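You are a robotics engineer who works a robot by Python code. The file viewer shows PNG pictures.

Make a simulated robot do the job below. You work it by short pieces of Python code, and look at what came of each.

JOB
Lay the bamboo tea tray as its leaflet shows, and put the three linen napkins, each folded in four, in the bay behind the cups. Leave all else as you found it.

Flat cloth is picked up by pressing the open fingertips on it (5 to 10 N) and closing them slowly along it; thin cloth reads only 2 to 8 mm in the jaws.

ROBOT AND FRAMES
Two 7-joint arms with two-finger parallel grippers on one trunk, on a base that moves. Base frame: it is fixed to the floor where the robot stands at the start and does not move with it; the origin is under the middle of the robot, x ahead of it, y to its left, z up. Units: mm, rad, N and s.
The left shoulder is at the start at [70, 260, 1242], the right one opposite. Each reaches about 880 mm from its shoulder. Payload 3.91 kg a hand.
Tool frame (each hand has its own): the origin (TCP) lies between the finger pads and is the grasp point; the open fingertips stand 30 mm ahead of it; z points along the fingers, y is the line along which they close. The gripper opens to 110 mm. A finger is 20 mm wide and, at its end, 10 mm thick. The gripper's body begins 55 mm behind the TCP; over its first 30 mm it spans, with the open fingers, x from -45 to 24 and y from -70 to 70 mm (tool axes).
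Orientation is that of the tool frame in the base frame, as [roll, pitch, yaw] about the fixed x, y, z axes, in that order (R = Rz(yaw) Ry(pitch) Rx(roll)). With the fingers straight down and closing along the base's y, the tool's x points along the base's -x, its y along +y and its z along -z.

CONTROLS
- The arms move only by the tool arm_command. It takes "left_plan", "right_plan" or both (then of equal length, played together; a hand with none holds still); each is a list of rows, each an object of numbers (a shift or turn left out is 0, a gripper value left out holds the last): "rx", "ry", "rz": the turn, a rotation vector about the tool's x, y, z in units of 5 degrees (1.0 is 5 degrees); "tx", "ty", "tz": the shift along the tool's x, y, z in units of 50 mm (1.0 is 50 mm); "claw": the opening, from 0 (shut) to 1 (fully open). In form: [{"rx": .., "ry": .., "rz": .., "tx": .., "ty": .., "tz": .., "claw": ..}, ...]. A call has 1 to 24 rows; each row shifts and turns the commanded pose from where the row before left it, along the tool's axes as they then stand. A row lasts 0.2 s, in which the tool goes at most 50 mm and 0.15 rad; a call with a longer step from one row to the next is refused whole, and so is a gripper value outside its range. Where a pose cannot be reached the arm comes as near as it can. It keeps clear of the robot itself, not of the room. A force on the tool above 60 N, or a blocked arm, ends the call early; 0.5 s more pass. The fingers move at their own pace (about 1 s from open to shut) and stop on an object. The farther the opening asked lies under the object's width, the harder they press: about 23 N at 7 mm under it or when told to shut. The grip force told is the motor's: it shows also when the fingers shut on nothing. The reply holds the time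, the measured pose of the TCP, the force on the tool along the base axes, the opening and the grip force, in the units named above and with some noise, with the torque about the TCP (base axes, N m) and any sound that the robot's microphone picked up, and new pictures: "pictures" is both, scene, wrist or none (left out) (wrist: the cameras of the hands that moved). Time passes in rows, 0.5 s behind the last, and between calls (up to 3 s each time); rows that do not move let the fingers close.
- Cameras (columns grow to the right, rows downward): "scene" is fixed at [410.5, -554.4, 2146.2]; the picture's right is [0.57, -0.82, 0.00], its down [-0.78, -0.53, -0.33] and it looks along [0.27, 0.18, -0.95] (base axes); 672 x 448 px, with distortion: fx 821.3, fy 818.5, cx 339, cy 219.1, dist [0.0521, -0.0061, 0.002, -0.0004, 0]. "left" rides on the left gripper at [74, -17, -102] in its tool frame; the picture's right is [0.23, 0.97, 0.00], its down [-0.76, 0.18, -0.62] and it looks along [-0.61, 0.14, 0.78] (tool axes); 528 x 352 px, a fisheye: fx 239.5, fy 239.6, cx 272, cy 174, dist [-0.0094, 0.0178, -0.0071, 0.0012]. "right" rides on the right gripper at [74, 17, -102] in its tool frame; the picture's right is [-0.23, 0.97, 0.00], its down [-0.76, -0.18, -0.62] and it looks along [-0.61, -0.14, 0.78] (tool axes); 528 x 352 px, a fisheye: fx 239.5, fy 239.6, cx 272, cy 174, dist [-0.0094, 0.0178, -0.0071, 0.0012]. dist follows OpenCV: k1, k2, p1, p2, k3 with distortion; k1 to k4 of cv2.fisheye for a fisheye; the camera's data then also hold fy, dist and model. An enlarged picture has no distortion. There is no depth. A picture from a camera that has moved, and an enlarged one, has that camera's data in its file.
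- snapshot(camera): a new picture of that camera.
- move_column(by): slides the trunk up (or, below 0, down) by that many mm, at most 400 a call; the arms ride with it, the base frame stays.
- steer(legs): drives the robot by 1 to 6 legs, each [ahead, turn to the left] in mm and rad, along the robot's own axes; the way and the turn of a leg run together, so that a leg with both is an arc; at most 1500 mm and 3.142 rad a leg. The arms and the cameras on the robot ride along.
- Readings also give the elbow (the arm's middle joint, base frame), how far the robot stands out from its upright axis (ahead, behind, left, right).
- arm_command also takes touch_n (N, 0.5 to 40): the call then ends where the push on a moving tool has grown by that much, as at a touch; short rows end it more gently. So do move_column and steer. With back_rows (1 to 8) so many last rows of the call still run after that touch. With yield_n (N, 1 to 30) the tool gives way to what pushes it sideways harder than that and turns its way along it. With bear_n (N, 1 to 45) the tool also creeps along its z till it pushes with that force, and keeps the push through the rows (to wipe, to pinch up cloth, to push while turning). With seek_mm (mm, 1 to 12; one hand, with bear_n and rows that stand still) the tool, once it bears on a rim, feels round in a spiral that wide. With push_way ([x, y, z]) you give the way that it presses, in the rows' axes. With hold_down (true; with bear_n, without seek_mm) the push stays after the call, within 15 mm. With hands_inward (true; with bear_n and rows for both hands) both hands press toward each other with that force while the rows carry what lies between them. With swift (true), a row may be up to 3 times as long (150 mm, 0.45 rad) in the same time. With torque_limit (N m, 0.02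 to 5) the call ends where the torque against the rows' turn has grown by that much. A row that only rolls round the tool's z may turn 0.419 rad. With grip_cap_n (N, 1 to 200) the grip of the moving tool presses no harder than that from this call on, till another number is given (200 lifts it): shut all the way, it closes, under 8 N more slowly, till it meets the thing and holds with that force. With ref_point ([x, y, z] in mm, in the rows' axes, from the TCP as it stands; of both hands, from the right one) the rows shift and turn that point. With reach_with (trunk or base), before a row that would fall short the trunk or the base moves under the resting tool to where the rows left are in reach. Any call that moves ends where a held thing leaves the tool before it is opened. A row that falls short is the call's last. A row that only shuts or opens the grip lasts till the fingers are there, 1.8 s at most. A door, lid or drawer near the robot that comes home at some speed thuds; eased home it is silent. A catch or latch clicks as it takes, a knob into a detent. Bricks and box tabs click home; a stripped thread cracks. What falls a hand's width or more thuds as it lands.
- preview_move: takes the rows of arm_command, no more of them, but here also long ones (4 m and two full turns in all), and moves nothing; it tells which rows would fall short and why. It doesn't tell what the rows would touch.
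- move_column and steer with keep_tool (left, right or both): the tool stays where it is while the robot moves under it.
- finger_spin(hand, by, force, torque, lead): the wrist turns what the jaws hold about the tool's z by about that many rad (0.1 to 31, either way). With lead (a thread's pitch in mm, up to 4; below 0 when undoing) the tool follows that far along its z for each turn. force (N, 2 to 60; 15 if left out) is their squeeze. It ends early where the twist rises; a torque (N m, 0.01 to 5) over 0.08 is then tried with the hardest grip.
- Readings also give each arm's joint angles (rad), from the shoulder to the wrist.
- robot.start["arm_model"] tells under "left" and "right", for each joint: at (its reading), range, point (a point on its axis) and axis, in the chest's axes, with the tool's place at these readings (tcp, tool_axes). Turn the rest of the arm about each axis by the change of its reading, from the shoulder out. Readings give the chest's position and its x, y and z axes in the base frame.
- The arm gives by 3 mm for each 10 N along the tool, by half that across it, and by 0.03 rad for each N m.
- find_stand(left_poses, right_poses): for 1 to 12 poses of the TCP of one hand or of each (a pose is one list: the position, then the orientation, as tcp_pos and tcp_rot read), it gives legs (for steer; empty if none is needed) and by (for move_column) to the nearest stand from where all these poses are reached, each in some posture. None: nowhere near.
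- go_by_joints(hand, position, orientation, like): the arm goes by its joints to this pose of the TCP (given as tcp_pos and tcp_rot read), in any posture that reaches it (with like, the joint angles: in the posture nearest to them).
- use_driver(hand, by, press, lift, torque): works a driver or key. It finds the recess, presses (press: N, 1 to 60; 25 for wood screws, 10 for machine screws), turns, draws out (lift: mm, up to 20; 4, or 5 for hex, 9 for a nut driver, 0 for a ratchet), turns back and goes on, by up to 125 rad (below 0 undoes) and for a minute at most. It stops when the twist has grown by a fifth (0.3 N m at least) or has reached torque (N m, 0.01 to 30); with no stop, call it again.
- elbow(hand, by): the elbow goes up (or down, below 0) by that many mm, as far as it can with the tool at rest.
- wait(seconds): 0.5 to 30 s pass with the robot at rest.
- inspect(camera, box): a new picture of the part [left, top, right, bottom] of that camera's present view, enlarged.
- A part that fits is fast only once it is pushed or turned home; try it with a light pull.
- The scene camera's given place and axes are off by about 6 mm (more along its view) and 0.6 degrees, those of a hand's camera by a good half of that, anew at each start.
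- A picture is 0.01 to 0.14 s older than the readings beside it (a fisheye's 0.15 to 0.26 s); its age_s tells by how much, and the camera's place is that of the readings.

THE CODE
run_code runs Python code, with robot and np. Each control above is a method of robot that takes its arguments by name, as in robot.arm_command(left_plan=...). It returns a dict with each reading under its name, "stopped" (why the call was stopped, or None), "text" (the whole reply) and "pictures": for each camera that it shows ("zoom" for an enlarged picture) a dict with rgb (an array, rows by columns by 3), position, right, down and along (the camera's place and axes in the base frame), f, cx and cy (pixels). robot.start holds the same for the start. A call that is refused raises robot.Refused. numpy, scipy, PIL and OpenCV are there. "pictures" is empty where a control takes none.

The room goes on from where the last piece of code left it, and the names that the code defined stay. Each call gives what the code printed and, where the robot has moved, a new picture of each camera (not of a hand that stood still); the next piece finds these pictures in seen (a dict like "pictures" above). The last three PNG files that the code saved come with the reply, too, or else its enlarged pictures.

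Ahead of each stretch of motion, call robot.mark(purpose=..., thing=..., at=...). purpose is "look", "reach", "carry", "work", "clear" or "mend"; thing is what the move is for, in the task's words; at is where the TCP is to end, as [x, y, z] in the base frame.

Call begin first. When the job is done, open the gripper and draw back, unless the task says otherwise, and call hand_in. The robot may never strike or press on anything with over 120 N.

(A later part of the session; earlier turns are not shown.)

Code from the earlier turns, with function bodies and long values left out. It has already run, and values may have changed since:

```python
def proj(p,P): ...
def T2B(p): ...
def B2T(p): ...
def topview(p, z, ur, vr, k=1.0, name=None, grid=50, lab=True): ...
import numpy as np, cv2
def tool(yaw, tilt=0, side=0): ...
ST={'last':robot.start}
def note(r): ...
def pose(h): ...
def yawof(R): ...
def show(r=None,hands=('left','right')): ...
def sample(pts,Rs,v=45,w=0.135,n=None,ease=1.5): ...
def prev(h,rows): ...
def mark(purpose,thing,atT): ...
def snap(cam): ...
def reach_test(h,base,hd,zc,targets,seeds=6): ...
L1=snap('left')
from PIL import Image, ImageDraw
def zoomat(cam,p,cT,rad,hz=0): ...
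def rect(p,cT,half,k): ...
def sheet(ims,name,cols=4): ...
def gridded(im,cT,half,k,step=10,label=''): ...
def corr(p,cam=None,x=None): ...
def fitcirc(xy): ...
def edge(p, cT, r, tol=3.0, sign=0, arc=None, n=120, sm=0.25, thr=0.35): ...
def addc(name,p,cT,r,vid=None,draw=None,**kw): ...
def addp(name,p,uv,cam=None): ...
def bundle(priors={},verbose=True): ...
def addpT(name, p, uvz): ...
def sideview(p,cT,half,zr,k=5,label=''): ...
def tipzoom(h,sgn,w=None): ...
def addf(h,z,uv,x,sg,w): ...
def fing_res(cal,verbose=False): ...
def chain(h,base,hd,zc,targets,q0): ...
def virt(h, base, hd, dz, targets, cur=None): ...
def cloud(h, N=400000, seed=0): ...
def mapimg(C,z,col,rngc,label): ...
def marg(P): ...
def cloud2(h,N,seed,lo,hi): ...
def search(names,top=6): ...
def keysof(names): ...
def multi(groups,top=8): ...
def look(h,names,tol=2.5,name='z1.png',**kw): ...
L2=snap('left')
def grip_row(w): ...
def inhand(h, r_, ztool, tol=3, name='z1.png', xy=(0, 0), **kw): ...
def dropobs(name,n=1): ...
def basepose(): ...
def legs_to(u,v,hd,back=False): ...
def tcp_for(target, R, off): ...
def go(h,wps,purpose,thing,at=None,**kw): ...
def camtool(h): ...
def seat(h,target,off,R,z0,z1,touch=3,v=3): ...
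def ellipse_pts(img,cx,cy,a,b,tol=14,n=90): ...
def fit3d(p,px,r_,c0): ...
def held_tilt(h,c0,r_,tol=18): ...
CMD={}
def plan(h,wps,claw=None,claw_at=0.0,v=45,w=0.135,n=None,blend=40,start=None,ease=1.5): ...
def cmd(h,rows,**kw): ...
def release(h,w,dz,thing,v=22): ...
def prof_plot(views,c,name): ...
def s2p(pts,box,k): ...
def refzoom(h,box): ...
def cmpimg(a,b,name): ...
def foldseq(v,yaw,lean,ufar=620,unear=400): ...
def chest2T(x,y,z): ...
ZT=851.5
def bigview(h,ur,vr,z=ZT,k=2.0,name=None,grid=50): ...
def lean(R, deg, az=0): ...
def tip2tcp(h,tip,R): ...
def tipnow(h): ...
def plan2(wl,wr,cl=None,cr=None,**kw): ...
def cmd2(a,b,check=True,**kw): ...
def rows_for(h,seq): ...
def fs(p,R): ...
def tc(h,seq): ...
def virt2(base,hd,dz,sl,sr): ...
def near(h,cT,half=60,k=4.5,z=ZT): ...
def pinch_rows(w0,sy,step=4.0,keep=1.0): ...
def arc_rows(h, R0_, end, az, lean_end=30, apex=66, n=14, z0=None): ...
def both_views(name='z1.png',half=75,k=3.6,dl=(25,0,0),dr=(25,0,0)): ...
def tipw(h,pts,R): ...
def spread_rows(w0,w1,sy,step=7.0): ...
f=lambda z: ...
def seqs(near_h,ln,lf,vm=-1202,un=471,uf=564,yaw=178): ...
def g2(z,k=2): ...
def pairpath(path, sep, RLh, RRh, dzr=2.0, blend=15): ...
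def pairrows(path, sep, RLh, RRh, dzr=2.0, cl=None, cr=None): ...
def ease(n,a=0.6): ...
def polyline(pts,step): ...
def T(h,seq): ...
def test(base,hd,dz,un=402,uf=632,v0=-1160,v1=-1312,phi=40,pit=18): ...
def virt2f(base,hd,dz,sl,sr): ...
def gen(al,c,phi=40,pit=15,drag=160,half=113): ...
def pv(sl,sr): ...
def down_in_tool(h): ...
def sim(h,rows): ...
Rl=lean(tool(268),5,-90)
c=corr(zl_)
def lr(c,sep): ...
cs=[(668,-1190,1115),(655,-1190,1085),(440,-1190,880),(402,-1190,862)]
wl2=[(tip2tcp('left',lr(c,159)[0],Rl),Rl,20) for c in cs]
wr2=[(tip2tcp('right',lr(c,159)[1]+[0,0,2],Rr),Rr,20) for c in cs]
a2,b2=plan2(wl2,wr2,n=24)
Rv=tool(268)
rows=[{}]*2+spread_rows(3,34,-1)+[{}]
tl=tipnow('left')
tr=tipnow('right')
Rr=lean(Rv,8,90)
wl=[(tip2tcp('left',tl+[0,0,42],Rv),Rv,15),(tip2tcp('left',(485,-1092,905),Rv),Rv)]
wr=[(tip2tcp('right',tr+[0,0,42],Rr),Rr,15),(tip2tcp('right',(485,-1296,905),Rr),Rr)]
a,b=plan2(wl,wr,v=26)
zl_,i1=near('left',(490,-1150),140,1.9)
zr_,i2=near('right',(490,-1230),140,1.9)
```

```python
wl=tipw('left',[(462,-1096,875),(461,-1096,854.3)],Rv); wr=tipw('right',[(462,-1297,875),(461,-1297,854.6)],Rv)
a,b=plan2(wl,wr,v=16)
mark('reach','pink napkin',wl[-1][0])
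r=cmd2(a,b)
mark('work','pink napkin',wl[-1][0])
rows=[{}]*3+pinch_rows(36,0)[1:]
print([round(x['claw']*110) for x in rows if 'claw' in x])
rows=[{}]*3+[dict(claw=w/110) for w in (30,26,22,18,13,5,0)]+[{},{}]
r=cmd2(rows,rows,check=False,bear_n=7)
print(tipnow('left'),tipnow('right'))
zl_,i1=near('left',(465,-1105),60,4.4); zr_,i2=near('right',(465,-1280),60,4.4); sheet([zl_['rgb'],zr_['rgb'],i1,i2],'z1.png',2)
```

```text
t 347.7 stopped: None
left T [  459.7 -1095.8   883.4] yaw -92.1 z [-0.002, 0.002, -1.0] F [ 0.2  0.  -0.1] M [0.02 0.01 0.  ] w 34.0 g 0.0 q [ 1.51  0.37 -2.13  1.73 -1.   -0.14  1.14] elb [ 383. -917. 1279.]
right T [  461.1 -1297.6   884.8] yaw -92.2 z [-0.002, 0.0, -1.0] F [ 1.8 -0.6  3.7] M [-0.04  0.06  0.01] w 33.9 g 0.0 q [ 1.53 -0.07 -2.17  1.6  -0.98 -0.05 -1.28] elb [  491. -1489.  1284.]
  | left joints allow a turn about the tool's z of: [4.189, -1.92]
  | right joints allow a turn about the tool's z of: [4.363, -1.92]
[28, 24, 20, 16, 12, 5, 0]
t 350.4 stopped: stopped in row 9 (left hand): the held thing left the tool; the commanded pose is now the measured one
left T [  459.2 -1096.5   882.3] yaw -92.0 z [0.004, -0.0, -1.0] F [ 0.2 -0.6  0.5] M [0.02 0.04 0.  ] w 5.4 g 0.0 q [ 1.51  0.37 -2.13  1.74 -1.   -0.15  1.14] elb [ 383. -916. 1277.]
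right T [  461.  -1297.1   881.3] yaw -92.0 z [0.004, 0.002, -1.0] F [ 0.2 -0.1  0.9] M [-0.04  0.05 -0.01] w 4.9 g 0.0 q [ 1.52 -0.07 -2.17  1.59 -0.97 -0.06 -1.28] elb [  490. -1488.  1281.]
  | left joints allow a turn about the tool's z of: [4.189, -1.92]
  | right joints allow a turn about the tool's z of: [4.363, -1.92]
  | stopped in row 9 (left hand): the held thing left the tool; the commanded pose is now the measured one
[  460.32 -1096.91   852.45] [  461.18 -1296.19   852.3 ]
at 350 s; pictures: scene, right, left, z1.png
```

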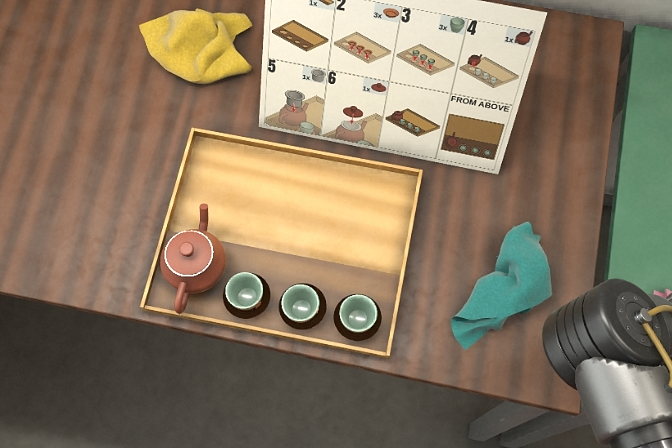

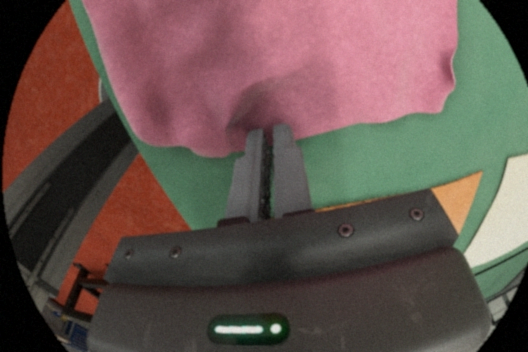

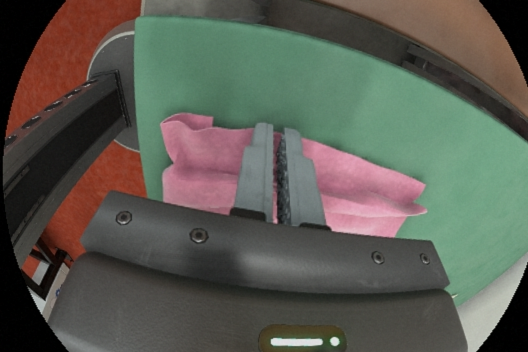

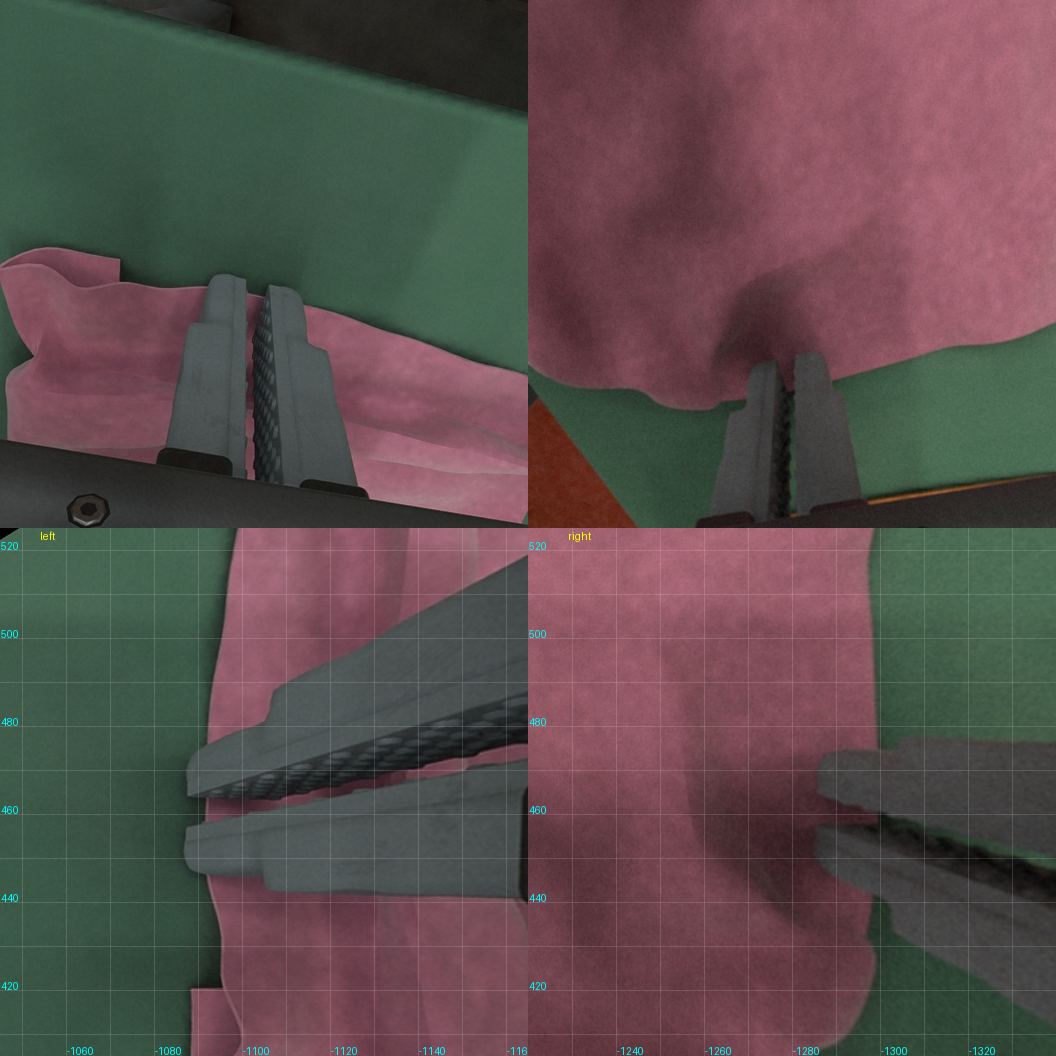

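```python
tl=tipnow('left'); tr=tipnow('right')
wl=tipw('left',[tl+[0,0,9]],Rv); wr=tipw('right',[tr+[0,0,11]],Rv)
a,b=plan2(wl,wr,n=2)
a[1]['claw']=b[1]['claw']=44/110
mark('mend','pink napkin',tip2tcp('left',(461,-1103,853),Rv))
r=cmd2(a+[{}],b+[{}])
wl=tipw('left',[(461,-1103,854)],Rv); wr=tipw('right',[(461,-1287,855)],Rv)
a,b=plan2(wl,wr,n=3)
r=cmd2(a,b)
rows=[{}]*5
r=cmd2(rows,rows,check=False,bear_n=8)
zl_,i1=near('left',(465,-1105),60,4.4); zr_,i2=near('right',(465,-1280),60,4.4); sheet([zl_['rgb'],zr_['rgb'],i1,i2],'z1.png',2)
```

```text
t 351.4 stopped: None
left T [  459.6 -1096.1   889.8] yaw -92.0 z [0.004, -0.0, -1.0] F [ 0.1 -0.1 -0.4] M [ 0.02  0.01 -0.01] w 44.4 g 0.0 q [ 1.52  0.38 -2.12  1.75 -1.02 -0.15  1.15] elb [ 382. -914. 1282.]
right T [  461.7 -1296.9   891.1] yaw -92.1 z [0.004, 0.002, -1.0] F [ 0.6  0.4 -0.4] M [-0.04  0.08 -0.01] w 43.9 g 0.0 q [ 1.54 -0.07 -2.16  1.61 -0.98 -0.06 -1.27] elb [  492. -1490.  1289.]
  | left joints allow a turn about the tool's z of: [4.189, -1.92]
  | right joints allow a turn about the tool's z of: [4.363, -1.92]
t 352.3 stopped: None
left T [  460.2 -1102.8   884.8] yaw -92.0 z [0.004, -0.0, -1.0] F [ 0.3 -0.1 -0.2] M [ 0.01  0.02 -0.01] w 44.4 g 0.0 q [ 1.51  0.36 -2.12  1.74 -1.01 -0.15  1.15] elb [ 385. -921. 1277.]
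right T [  460.1 -1288.1   884.3] yaw -92.1 z [0.004, 0.002, -1.0] F [0.7 0.3 0.1] M [-0.04  0.08 -0.01] w 43.9 g 0.1 q [ 1.52 -0.09 -2.16  1.57 -0.98 -0.05 -1.28] elb [  488. -1481.  1282.]
  | left joints allow a turn about the tool's z of: [4.189, -1.92]
  | right joints allow a turn about the tool's z of: [4.363, -1.92]
t 353.4 stopped: None
left T [  460.1 -1102.9   882. ] yaw -92.0 z [0.002, 0.002, -1.0] F [1.1 1.2 7.6] M [ 0.05  0.12 -0.01] w 44.4 g 0.0 q [ 1.5   0.36 -2.12  1.72 -1.01 -0.15  1.14] elb [ 385. -922. 1275.]
right T [  460.3 -1287.9   881.4] yaw -91.9 z [-0.002, 0.002, -1.0] F [ 1.6 -0.6  8.7] M [-0.05  0.28  0.01] w 43.7 g 0.0 q [ 1.52 -0.09 -2.17  1.56 -0.98 -0.05 -1.29] elb [  487. -1480.  1279.]
  | left joints allow a turn about the tool's z of: [4.189, -1.92]
  | right joints allow a turn about the tool's z of: [4.538, -1.92]
at 353 s; pictures: scene, right, left, z1.png
```

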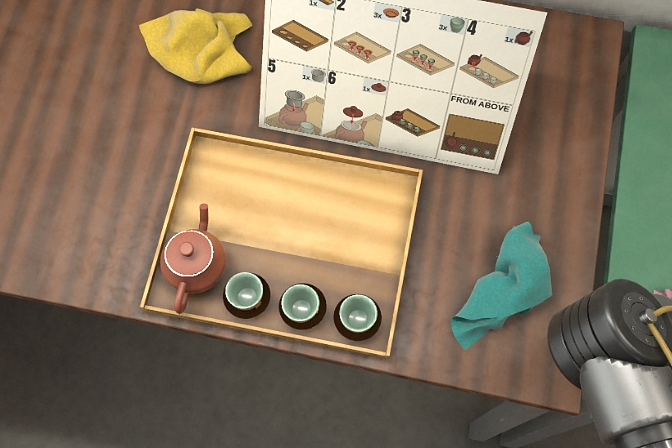

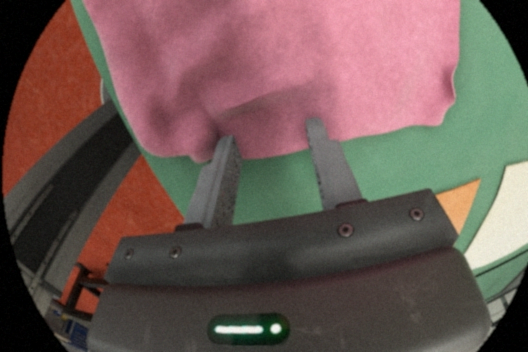

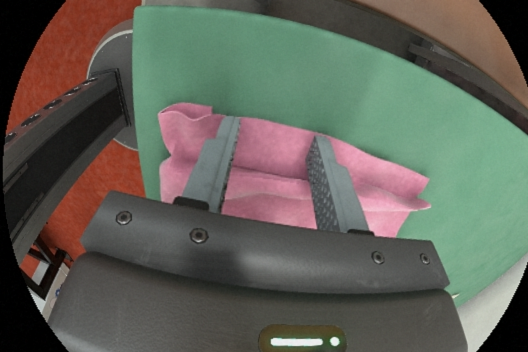

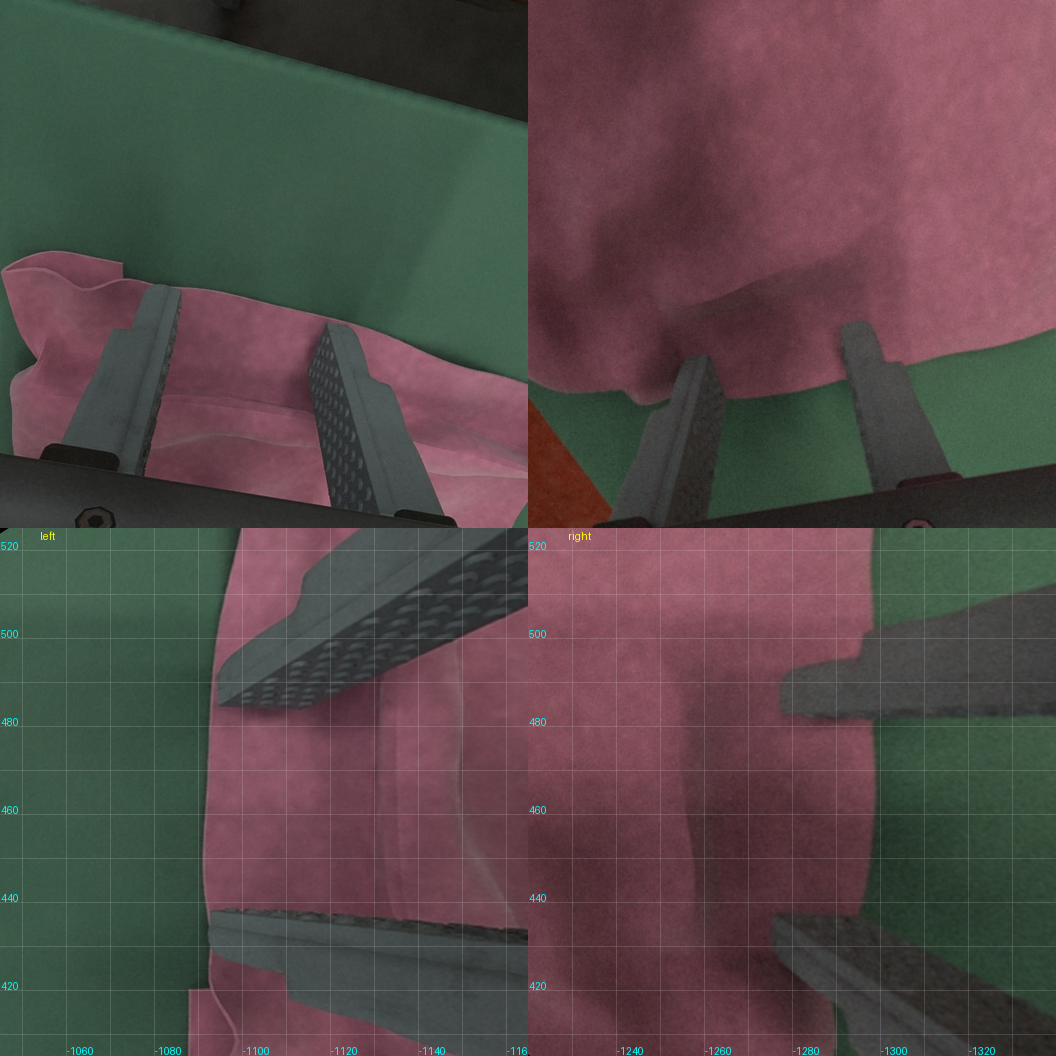

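```python
def FM(h):
    r=ST['last']; return B2T(r.get(h+'_mean force',r[h+'_force'])),B2T(r[h+'_moment'])
M0={'left':np.array([0.01,0.02,-0.01]),'right':np.array([-0.04,0.08,-0.01])}; F0={'left':np.array([0.3,-0.1,-0.2]),'right':np.array([0.7,0.3,0.1])}
def cop(h):
    # where along the closing line the load bears (mm, + toward tool +y)
    F,M=FM(h); R=pose(h)[1]; Ft=R.T@T2B(F-F0[h]); Mt=R.T@T2B(M-M0[h])
    return round(float((Mt[0]*1000+30*Ft[1])/Ft[2]),1),round(float(-Ft[2]),1)
print(cop('left'),cop('right'))
a=[dict(rx=0.07),{},{}]; b=[dict(rx=0.16),{},{}]
r=note(robot.arm_command(left_plan=a,right_plan=b,bear_n=9)); show(r)
print(cop('left'),cop('right'))
```

```text
(-19.8, 5.7) (-40.5, 5.3)
t 354.3 stopped: None
left T [  460.1 -1102.9   881.9] yaw -91.9 z [0.0, 0.002, -1.0] F [2.9 1.8 7.6] M [ 0.07 -0.05 -0.01] w 44.5 g 0.4 q [ 1.5   0.36 -2.12  1.72 -1.01 -0.15  1.14] elb [ 385. -922. 1275.]
right T [  460.6 -1287.9   881.1] yaw -91.9 z [-0.011, 0.0, -1.0] F [-0.  -1.3 11. ] M [-0.09  0.13 -0.03] w 43.8 g 0.1 q [ 1.52 -0.09 -2.17  1.55 -0.98 -0.03 -1.3 ] elb [  487. -1480.  1279.]
  | left joints allow a turn about the tool's z of: [4.189, -1.92]
  | right joints allow a turn about the tool's z of: [4.538, -1.92]
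(5.8, 8.9) (-4.8, 9.0)
at 354 s; pictures: scene
```

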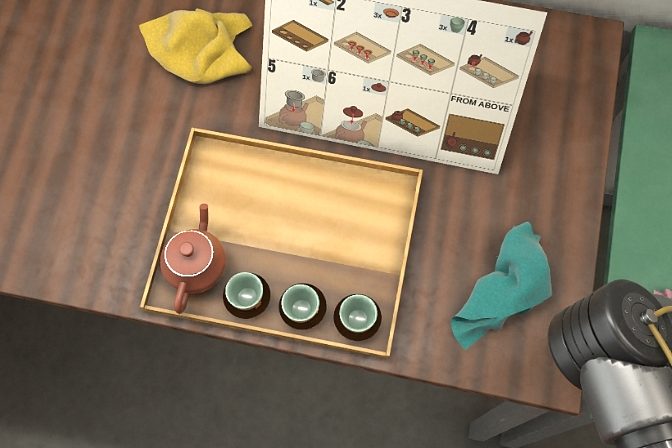

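```python
mark('work','pink napkin',B2T(pose('left')[0]))
rows=pinch_rows(44,0)
r=note(robot.arm_command(left_plan=rows,right_plan=rows,bear_n=9)); show(r)
zl_,i1=near('left',(465,-1105),60,4.4); zr_,i2=near('right',(465,-1280),60,4.4); sheet([zl_['rgb'],zr_['rgb'],i1,i2],'z1.png',2)
```

```text
t 361.8 stopped: None
left T [  457.8 -1103.5   881.9] yaw -91.9 z [-0.011, -0.002, -1.0] F [-4.7  0.4  8.9] M [0.04 0.14 0.01] w 2.5 g 23.1 q [ 1.49  0.36 -2.11  1.72 -1.02 -0.14  1.14] elb [ 385. -922. 1273.]
right T [  460.6 -1287.9   880.9] yaw -91.9 z [-0.009, -0.002, -1.0] F [ 0.9 -0.5  8.5] M [-0.09 -0.   -0.02] w 2.5 g 3.3 q [ 1.51 -0.09 -2.17  1.55 -0.98 -0.03 -1.3 ] elb [  487. -1480.  1278.]
  | left joints allow a turn about the tool's z of: [4.189, -1.92]
  | right joints allow a turn about the tool's z of: [4.538, -1.92]
at 362 s; pictures: scene, right, left, z1.png
```

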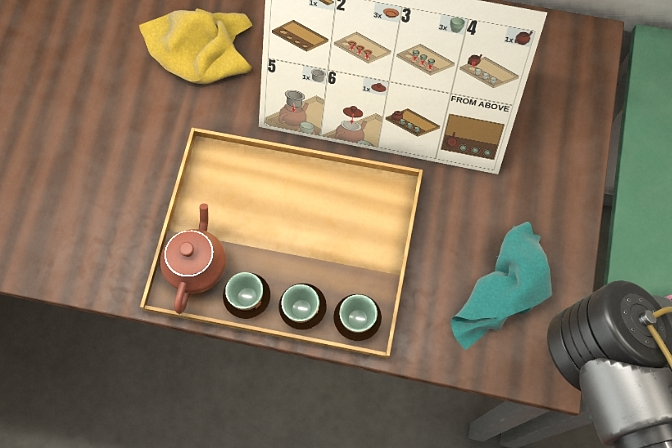

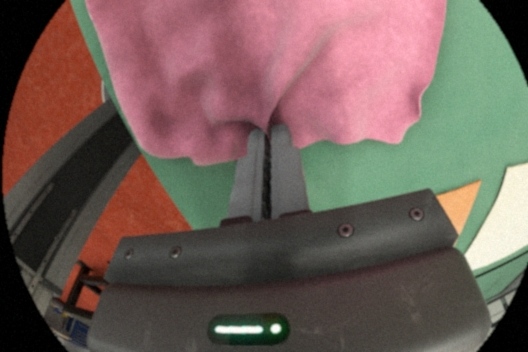

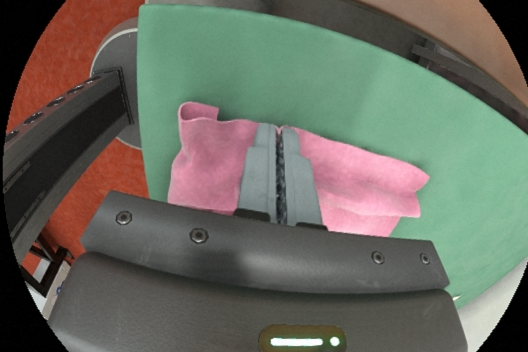

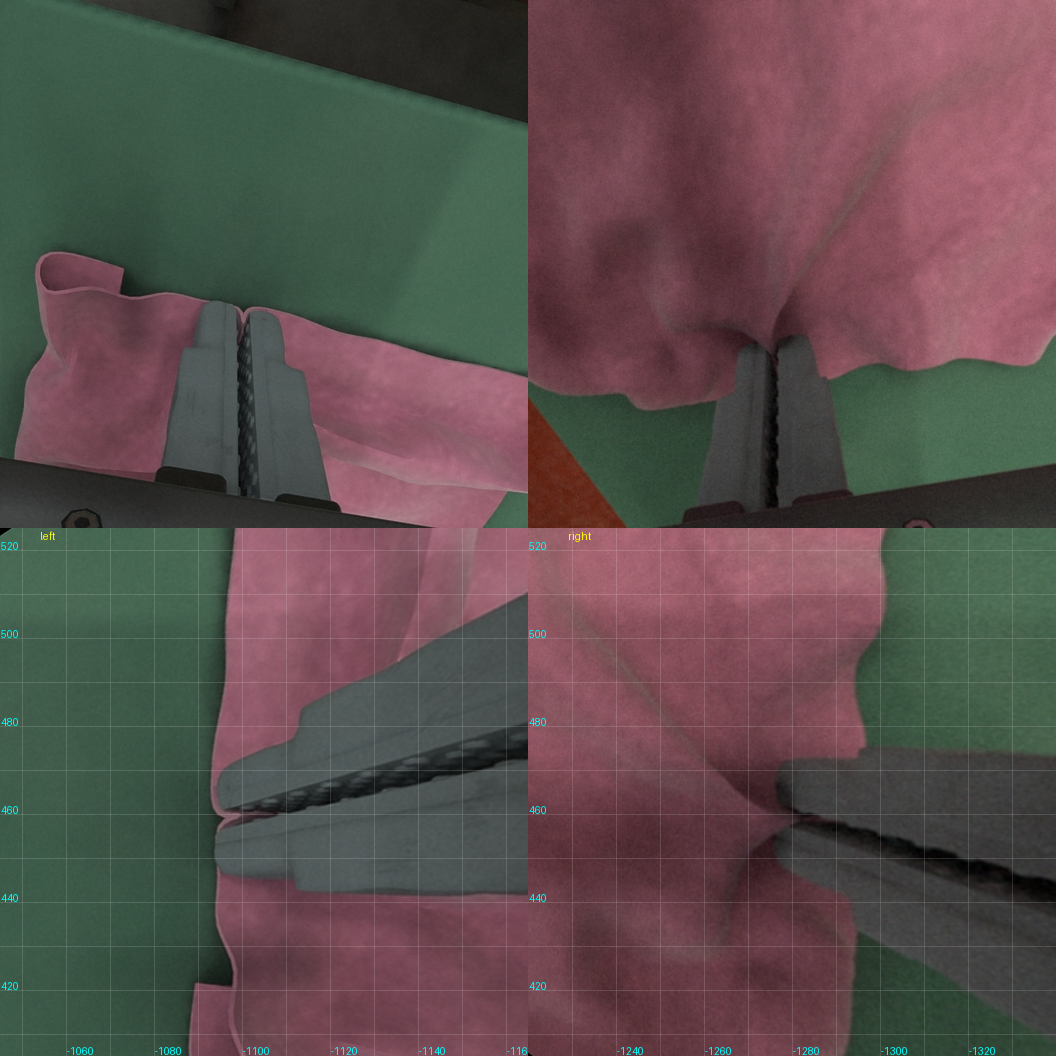

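```python
cs=[((462,-1195,885),200),((470,-1195,1015),218)]
wl=[(tip2tcp('left',lr(c,s)[0],Rv),Rv,15) for c,s in cs]; wr=[(tip2tcp('right',lr(c,s)[1],Rv),Rv,15) for c,s in cs]
a,b=plan2(wl,wr,v=18)
mark('work','pink napkin',wl[-1][0])
r=cmd2(a+[{}],b+[{}])
l=snap('left'); rr=snap('right')
zl_=dict(robot.inspect(camera='left',box=[215,30,345,160])['pictures']['zoom'],cam='left'); zr_=dict(robot.inspect(camera='right',box=[180,0,350,170])['pictures']['zoom'],cam='right')
Image.fromarray(np.hstack([g2(zl_,1.5),g2(zr_,1.5)])).save('b.png')
```

```text
t 364.4 stopped: None
left T [  471.3 -1085.6  1041.1] yaw -91.9 z [-0.007, -0.003, -1.0] F [ 0.1 -0.2 -0.6] M [-0.02 -0.01 -0.01] w 2.5 g 22.7 q [ 1.81  0.46 -1.99  1.91 -1.21  0.1   1.24] elb [ 364. -892. 1387.]
right T [  471.1 -1305.   1039.5] yaw -91.9 z [-0.014, -0.002, -1.0] F [0.3 0.5 0. ] M [-0.03  0.06 -0.01] w 2.4 g 2.1 q [ 1.82  0.03 -1.97  1.8  -1.13  0.17 -1.18] elb [  492. -1523.  1398.]
  | left joints allow a turn about the tool's z of: [4.363, -1.745]
  | right joints allow a turn about the tool's z of: [4.189, -1.92]
at 365 s; pictures: scene, right, left, b.png
```

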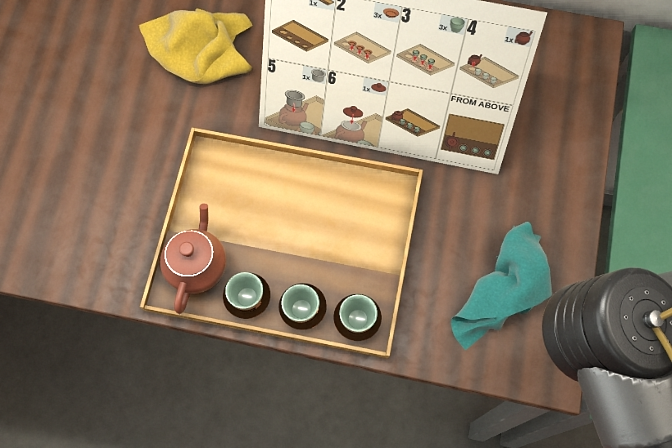

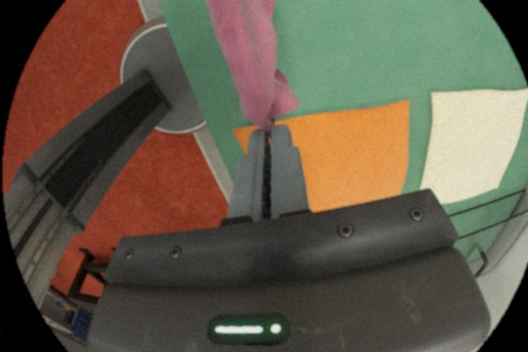

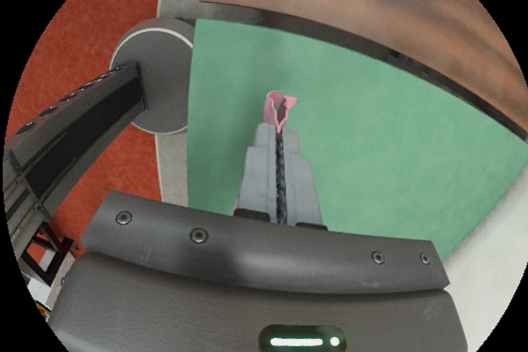

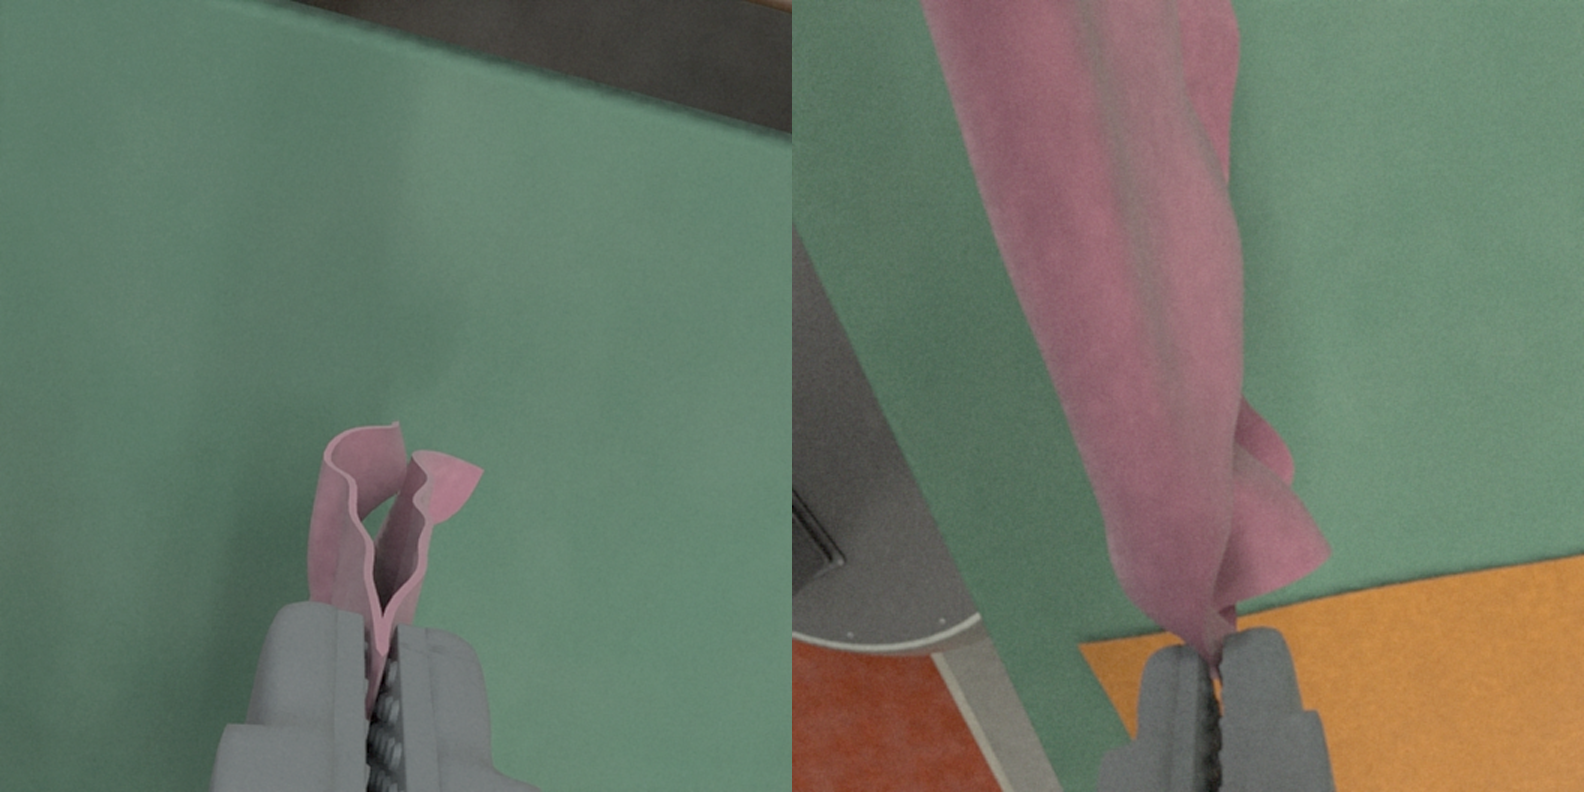

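```python
r=note(robot.arm_command(right_plan=[dict(claw=0.0),{},{}],grip_cap_n=200)); show(r,['right'])
print(r['text'][-600:])
zr_=dict(robot.inspect(camera='right',box=[230,85,310,165])['pictures']['zoom'],cam='right'); Image.fromarray(g2(zr_,1.5)).save('b.png')
```

```text
t 366.9 stopped: None
right T [  471.1 -1304.7  1039.1] yaw -91.9 z [-0.014, -0.002, -1.0] F [ 0.2  0.2 -0.2] M [0.01 0.03 0.  ] w 2.4 g 2.8 q [ 1.82  0.03 -1.97  1.8  -1.13  0.17 -1.18] elb [  492. -1523.  1398.]
  | right joints allow a turn about the tool's z of: [4.189, -1.92]
3.128, 0.002, 1.946]
right_force: [0.1, 0.3, -0.2]
right_mean force: [0.04, 0.54, 0.06]
right_moment: [0.0, 0.03, 0.0]
right_grip_width: 2.4
right_grip_force: 2.8
right_joint angles: [1.819, 0.028, -1.97, 1.803, -1.131, 0.166, -1.185]
right_elbow: [1056.0, -1202.0, 1398.0]
right joints allow a turn about the tool's z of: [4.189, -1.92]
trunk travel left (down, up): [-827.0, 113.0]
robot x, y, heading: [558.5, -1235.2, 0.57]
stands out: [550.0, 280.0, 470.0, 330.0]
chest position: [554.8, -1235.6, 1317.0]
chest axes: [[0.8418, 0.5398, -0.0002], [-0.5398, 0.8418, -0.0001], [0.0001, 0.0002, 1.0]]
at 367 s; pictures: scene, b.png
```

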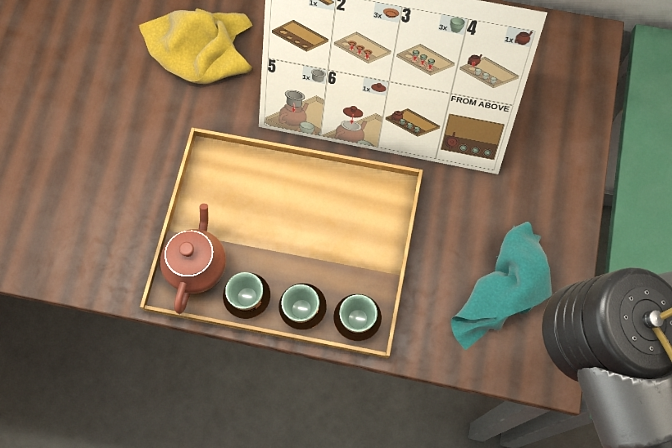

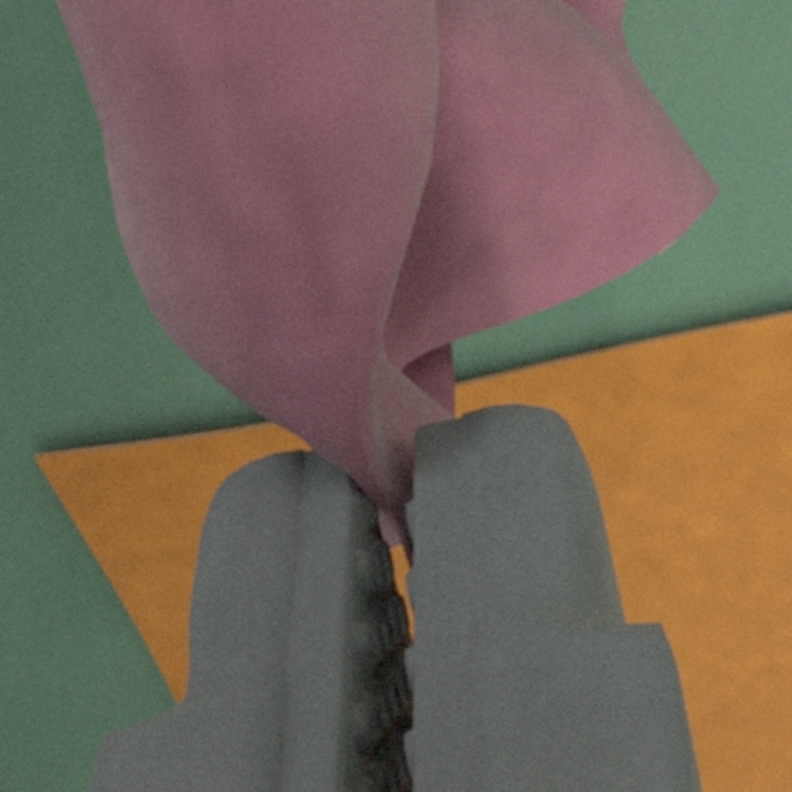

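```python
sc=dict(snap('scene'),cam='scene')
im=topview(corr(sc),ZT,(330,1080),(-900,450),0.95,'a.png',50)
P=robot.start['pictures']; print(P.keys())
Image.fromarray(np.hstack([f(P['left']),f(P['right'])])).save('b.png')
for nm in ('L1','L2'):
    x=globals()[nm]; print(nm,type(x), x.keys() if isinstance(x,dict) else '')
```

```text
dict_keys(['scene', 'right', 'left'])
L1 <class 'dict'> dict_keys(['position', 'right', 'down', 'along', 'f', 'cx', 'cy', 'fy', 'dist', 'model', 'age_s', 'rgb', 'cam'])
L2 <class 'dict'> dict_keys(['position', 'right', 'down', 'along', 'f', 'cx', 'cy', 'fy', 'dist', 'model', 'age_s', 'rgb', 'cam'])
at 367 s; pictures: a.png, b.png
```

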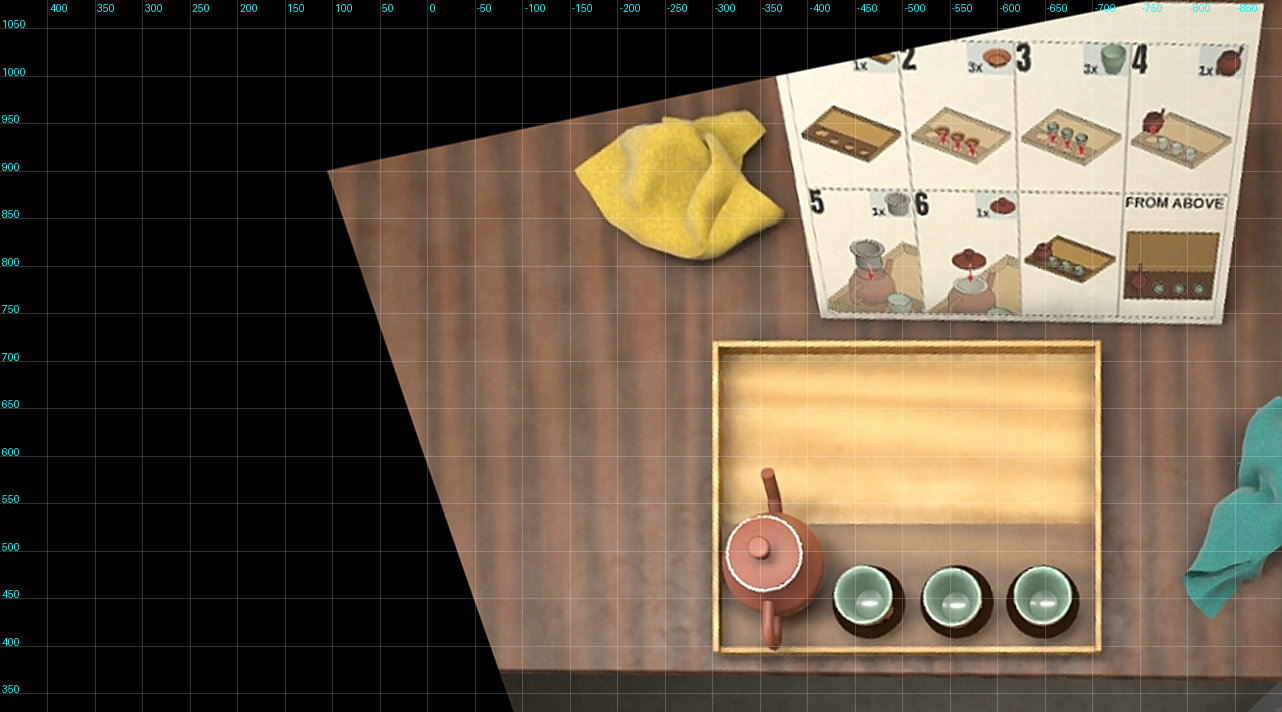

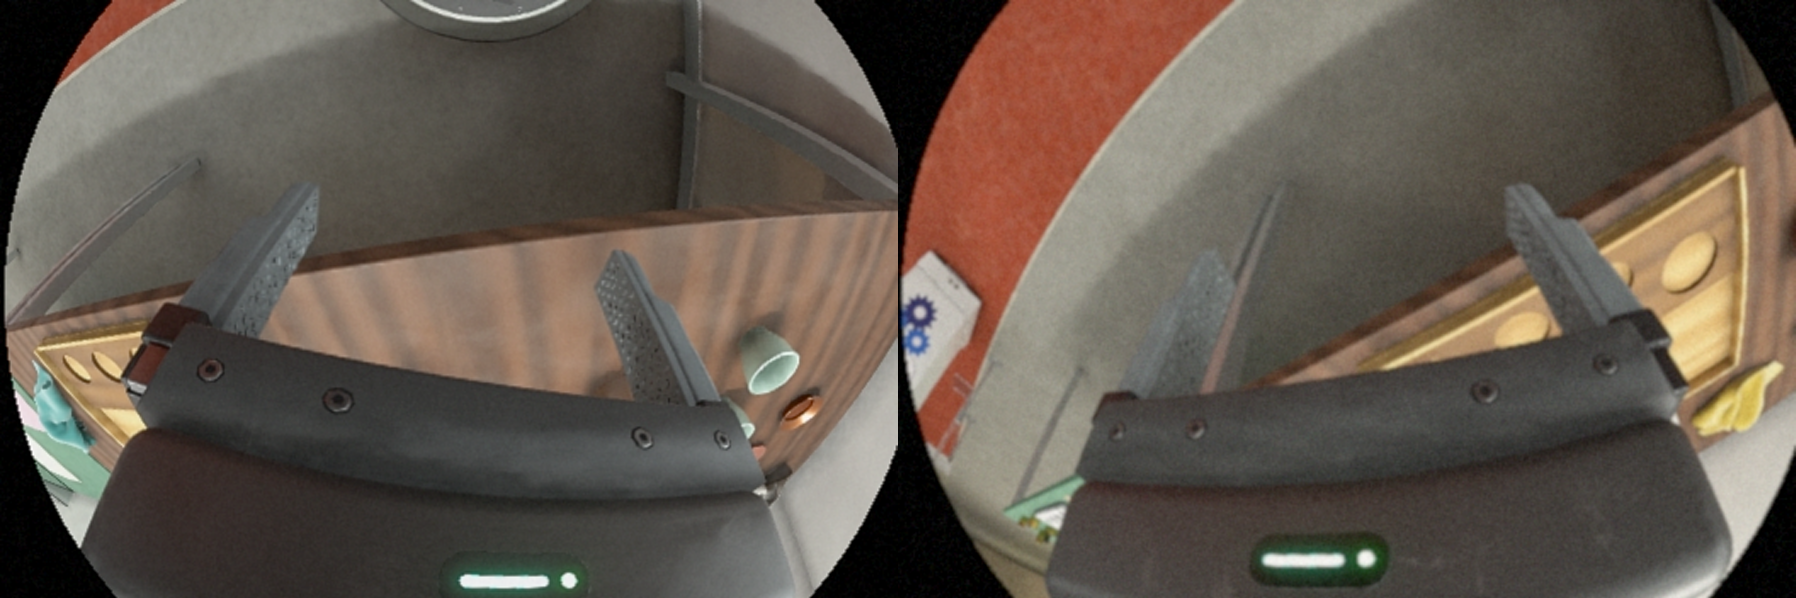

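```python
ims=[]
for x in (L1,L2):
    ims.append(topview(corr(x),ZT,(330,1100),(-450,550),0.8,'t.png',100)); ims[-1]=np.array(Image.open('t.png'))
Image.fromarray(np.hstack(ims)).save('a.png')
```

```text
at 367 s; pictures: t.png, a.png
```

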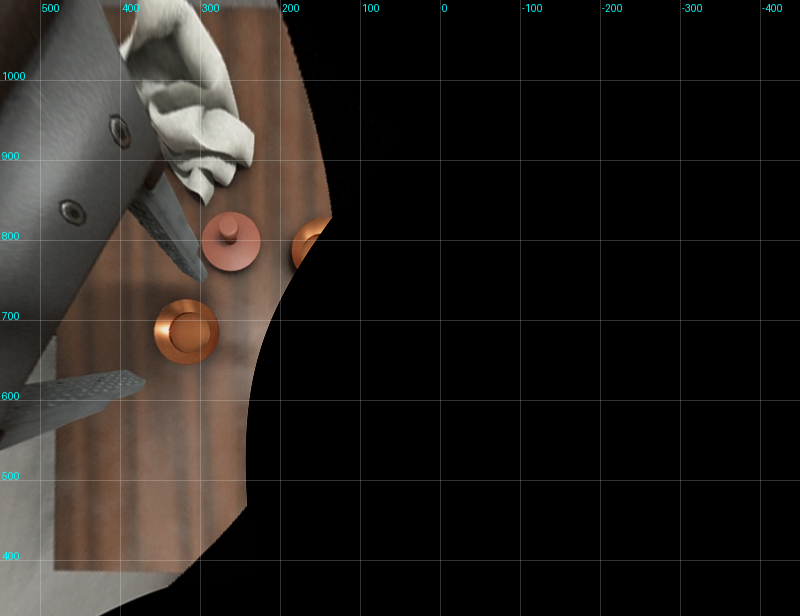

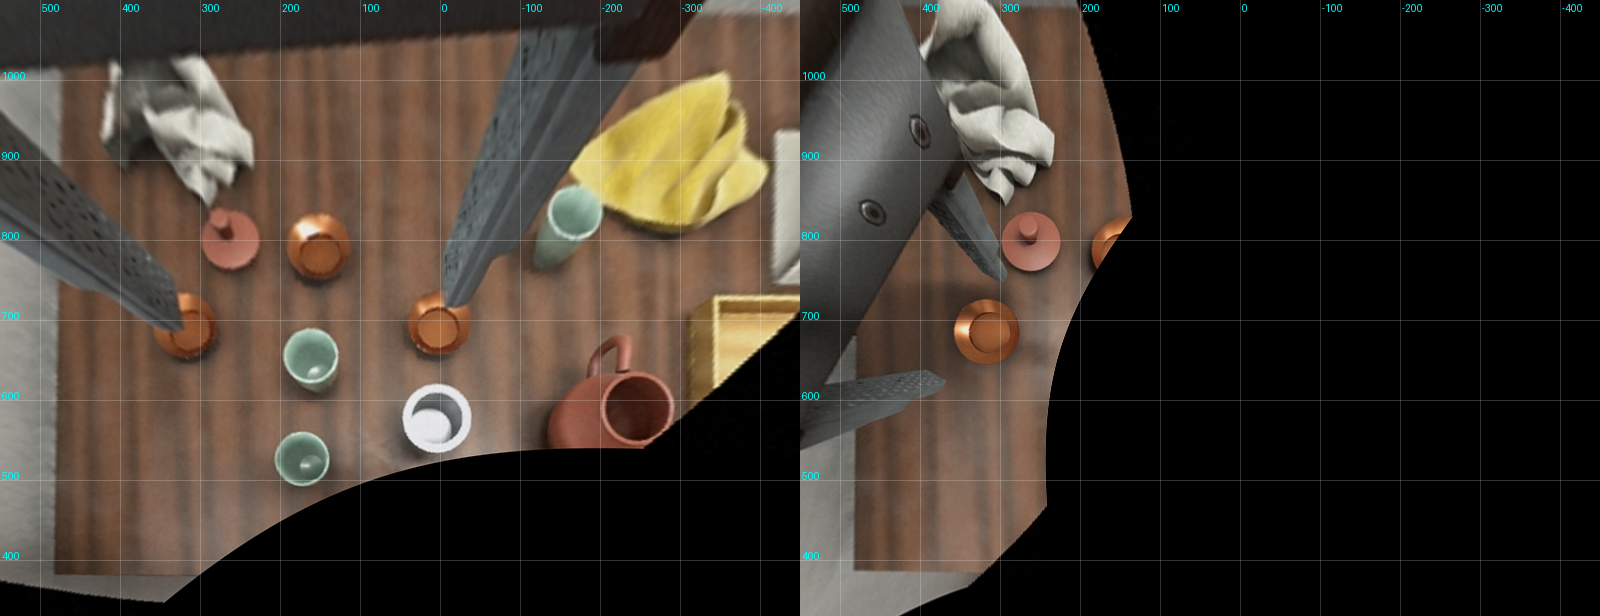

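```python
def ch2T(x,y,z):
    p,h=basepose(); a=np.radians(h); return np.array([p[0]+x*np.cos(a)-y*np.sin(a),p[1]+x*np.sin(a)+y*np.cos(a),z])
bp,hd0=basepose()
c0=(tipnow('left')+tipnow('right'))/2; sep=np.linalg.norm(tipnow('left')-tipnow('right')); print(c0,sep)
c1=ch2T(405,115,1085); ang1=hd0+30   # direction from right tip to left tip
R0h=tool(178)
path=[tuple(c0+(c1-c0)*x)+(90+(ang1-90)*x,) for x in ease(11,0.5)]
a,b=pairrows(path,214,R0h,R0h,dzr=0)
print(robot.preview_move(left_plan=a,right_plan=b)['text']); print(np.linalg.norm(sim('left',a)-sim('right',b),axis=1).round())
print(virt2f((0,0),0,-100,*gen(60,(470,-10),half=108)))
```

```text
[  471.53 -1194.95  1010.53] 217.97867147405393
every row is in reach
[214. 214. 214. 214. 214. 214. 214. 214. 214. 214. 214.]
OK
at 367 s; pictures: scene
```

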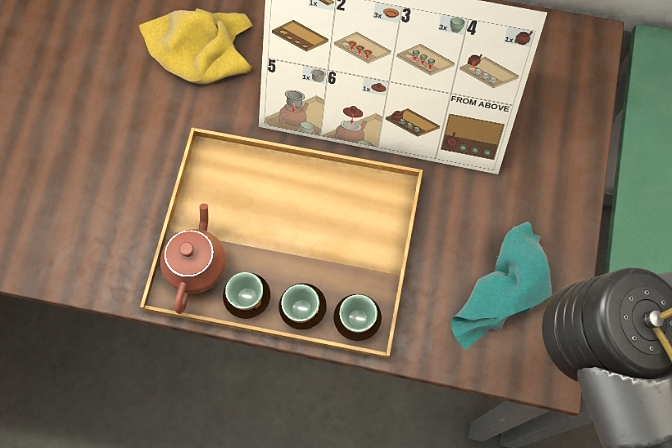

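```python
mark('carry','pink napkin',(600,115,1015))
r=cmd2(a,b)
legs=legs_to(100,-70,0); print(legs)
r=note(robot.steer(legs=legs)); CMD.clear(); show(r); print(basepose())
l=snap('left'); rr=snap('right')
Image.fromarray(np.hstack([f(l),f(rr)])).save('b.png')
```

```text
t 369.8 stopped: None
left T [  481.8 -1107.1  1115.7] yaw -142.7 z [-0.001, -0.002, -1.0] F [ 0.2 -0.1 -0.5] M [-0.01  0.04  0.02] w 2.4 g 22.5 q [ 1.98  0.39 -1.99  1.91 -1.21  0.28  0.4 ] elb [ 357. -915. 1450.]
right T [  316.2 -1243.2  1113.1] yaw -142.7 z [0.007, -0.001, -1.0] F [ 0.7 -0.2  0.2] M [ 0.04  0.09 -0.01] w 2.4 g 2.8 q [ 1.98 -0.23 -1.71  2.06 -1.19  0.24  0.25] elb [  440. -1431.  1457.]
  | left joints allow a turn about the tool's z of: [3.491, -2.618]
  | right joints allow a turn about the tool's z of: [2.793, -3.316]
[[0.0, 1.345359095695796], [1286.5780148140627, 0.0], [0.0, -1.5071479373939152]]
t 385.2 stopped: stopped in leg 2: the robot was blocked (the scanner: something stands in an arm's way); the commanded pose is now the measured one
left T [ -45.5  440.1 1114.4] yaw -64.7 z [0.002, 0.009, -1.0] F [ 0.1 -0.2 -0.4] M [ 0.02  0.02 -0.02] w 2.4 g 23.2 q [ 1.98  0.4  -1.98  1.92 -1.21  0.26  0.42] elb [-261.  360. 1449.]
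right T [  52.6  250.7 1113.1] yaw -64.9 z [0.003, 0.007, -1.0] F [-0.4  0.5  0. ] M [-0.06 -0.05 -0.01] w 2.3 g 2.3 q [ 1.98 -0.23 -1.7   2.06 -1.19  0.24  0.25] elb [ 262.  332. 1457.]
  | stops so far: 1
  | stopped in leg 2: the robot was blocked (the scanner: something stands in an arm's way); the commanded pose is now the measured one
(array([  97.36,  -63.82, 1317.9 ]), np.float64(87.03935609729821))
at 385 s; pictures: scene, right, left, b.png
```

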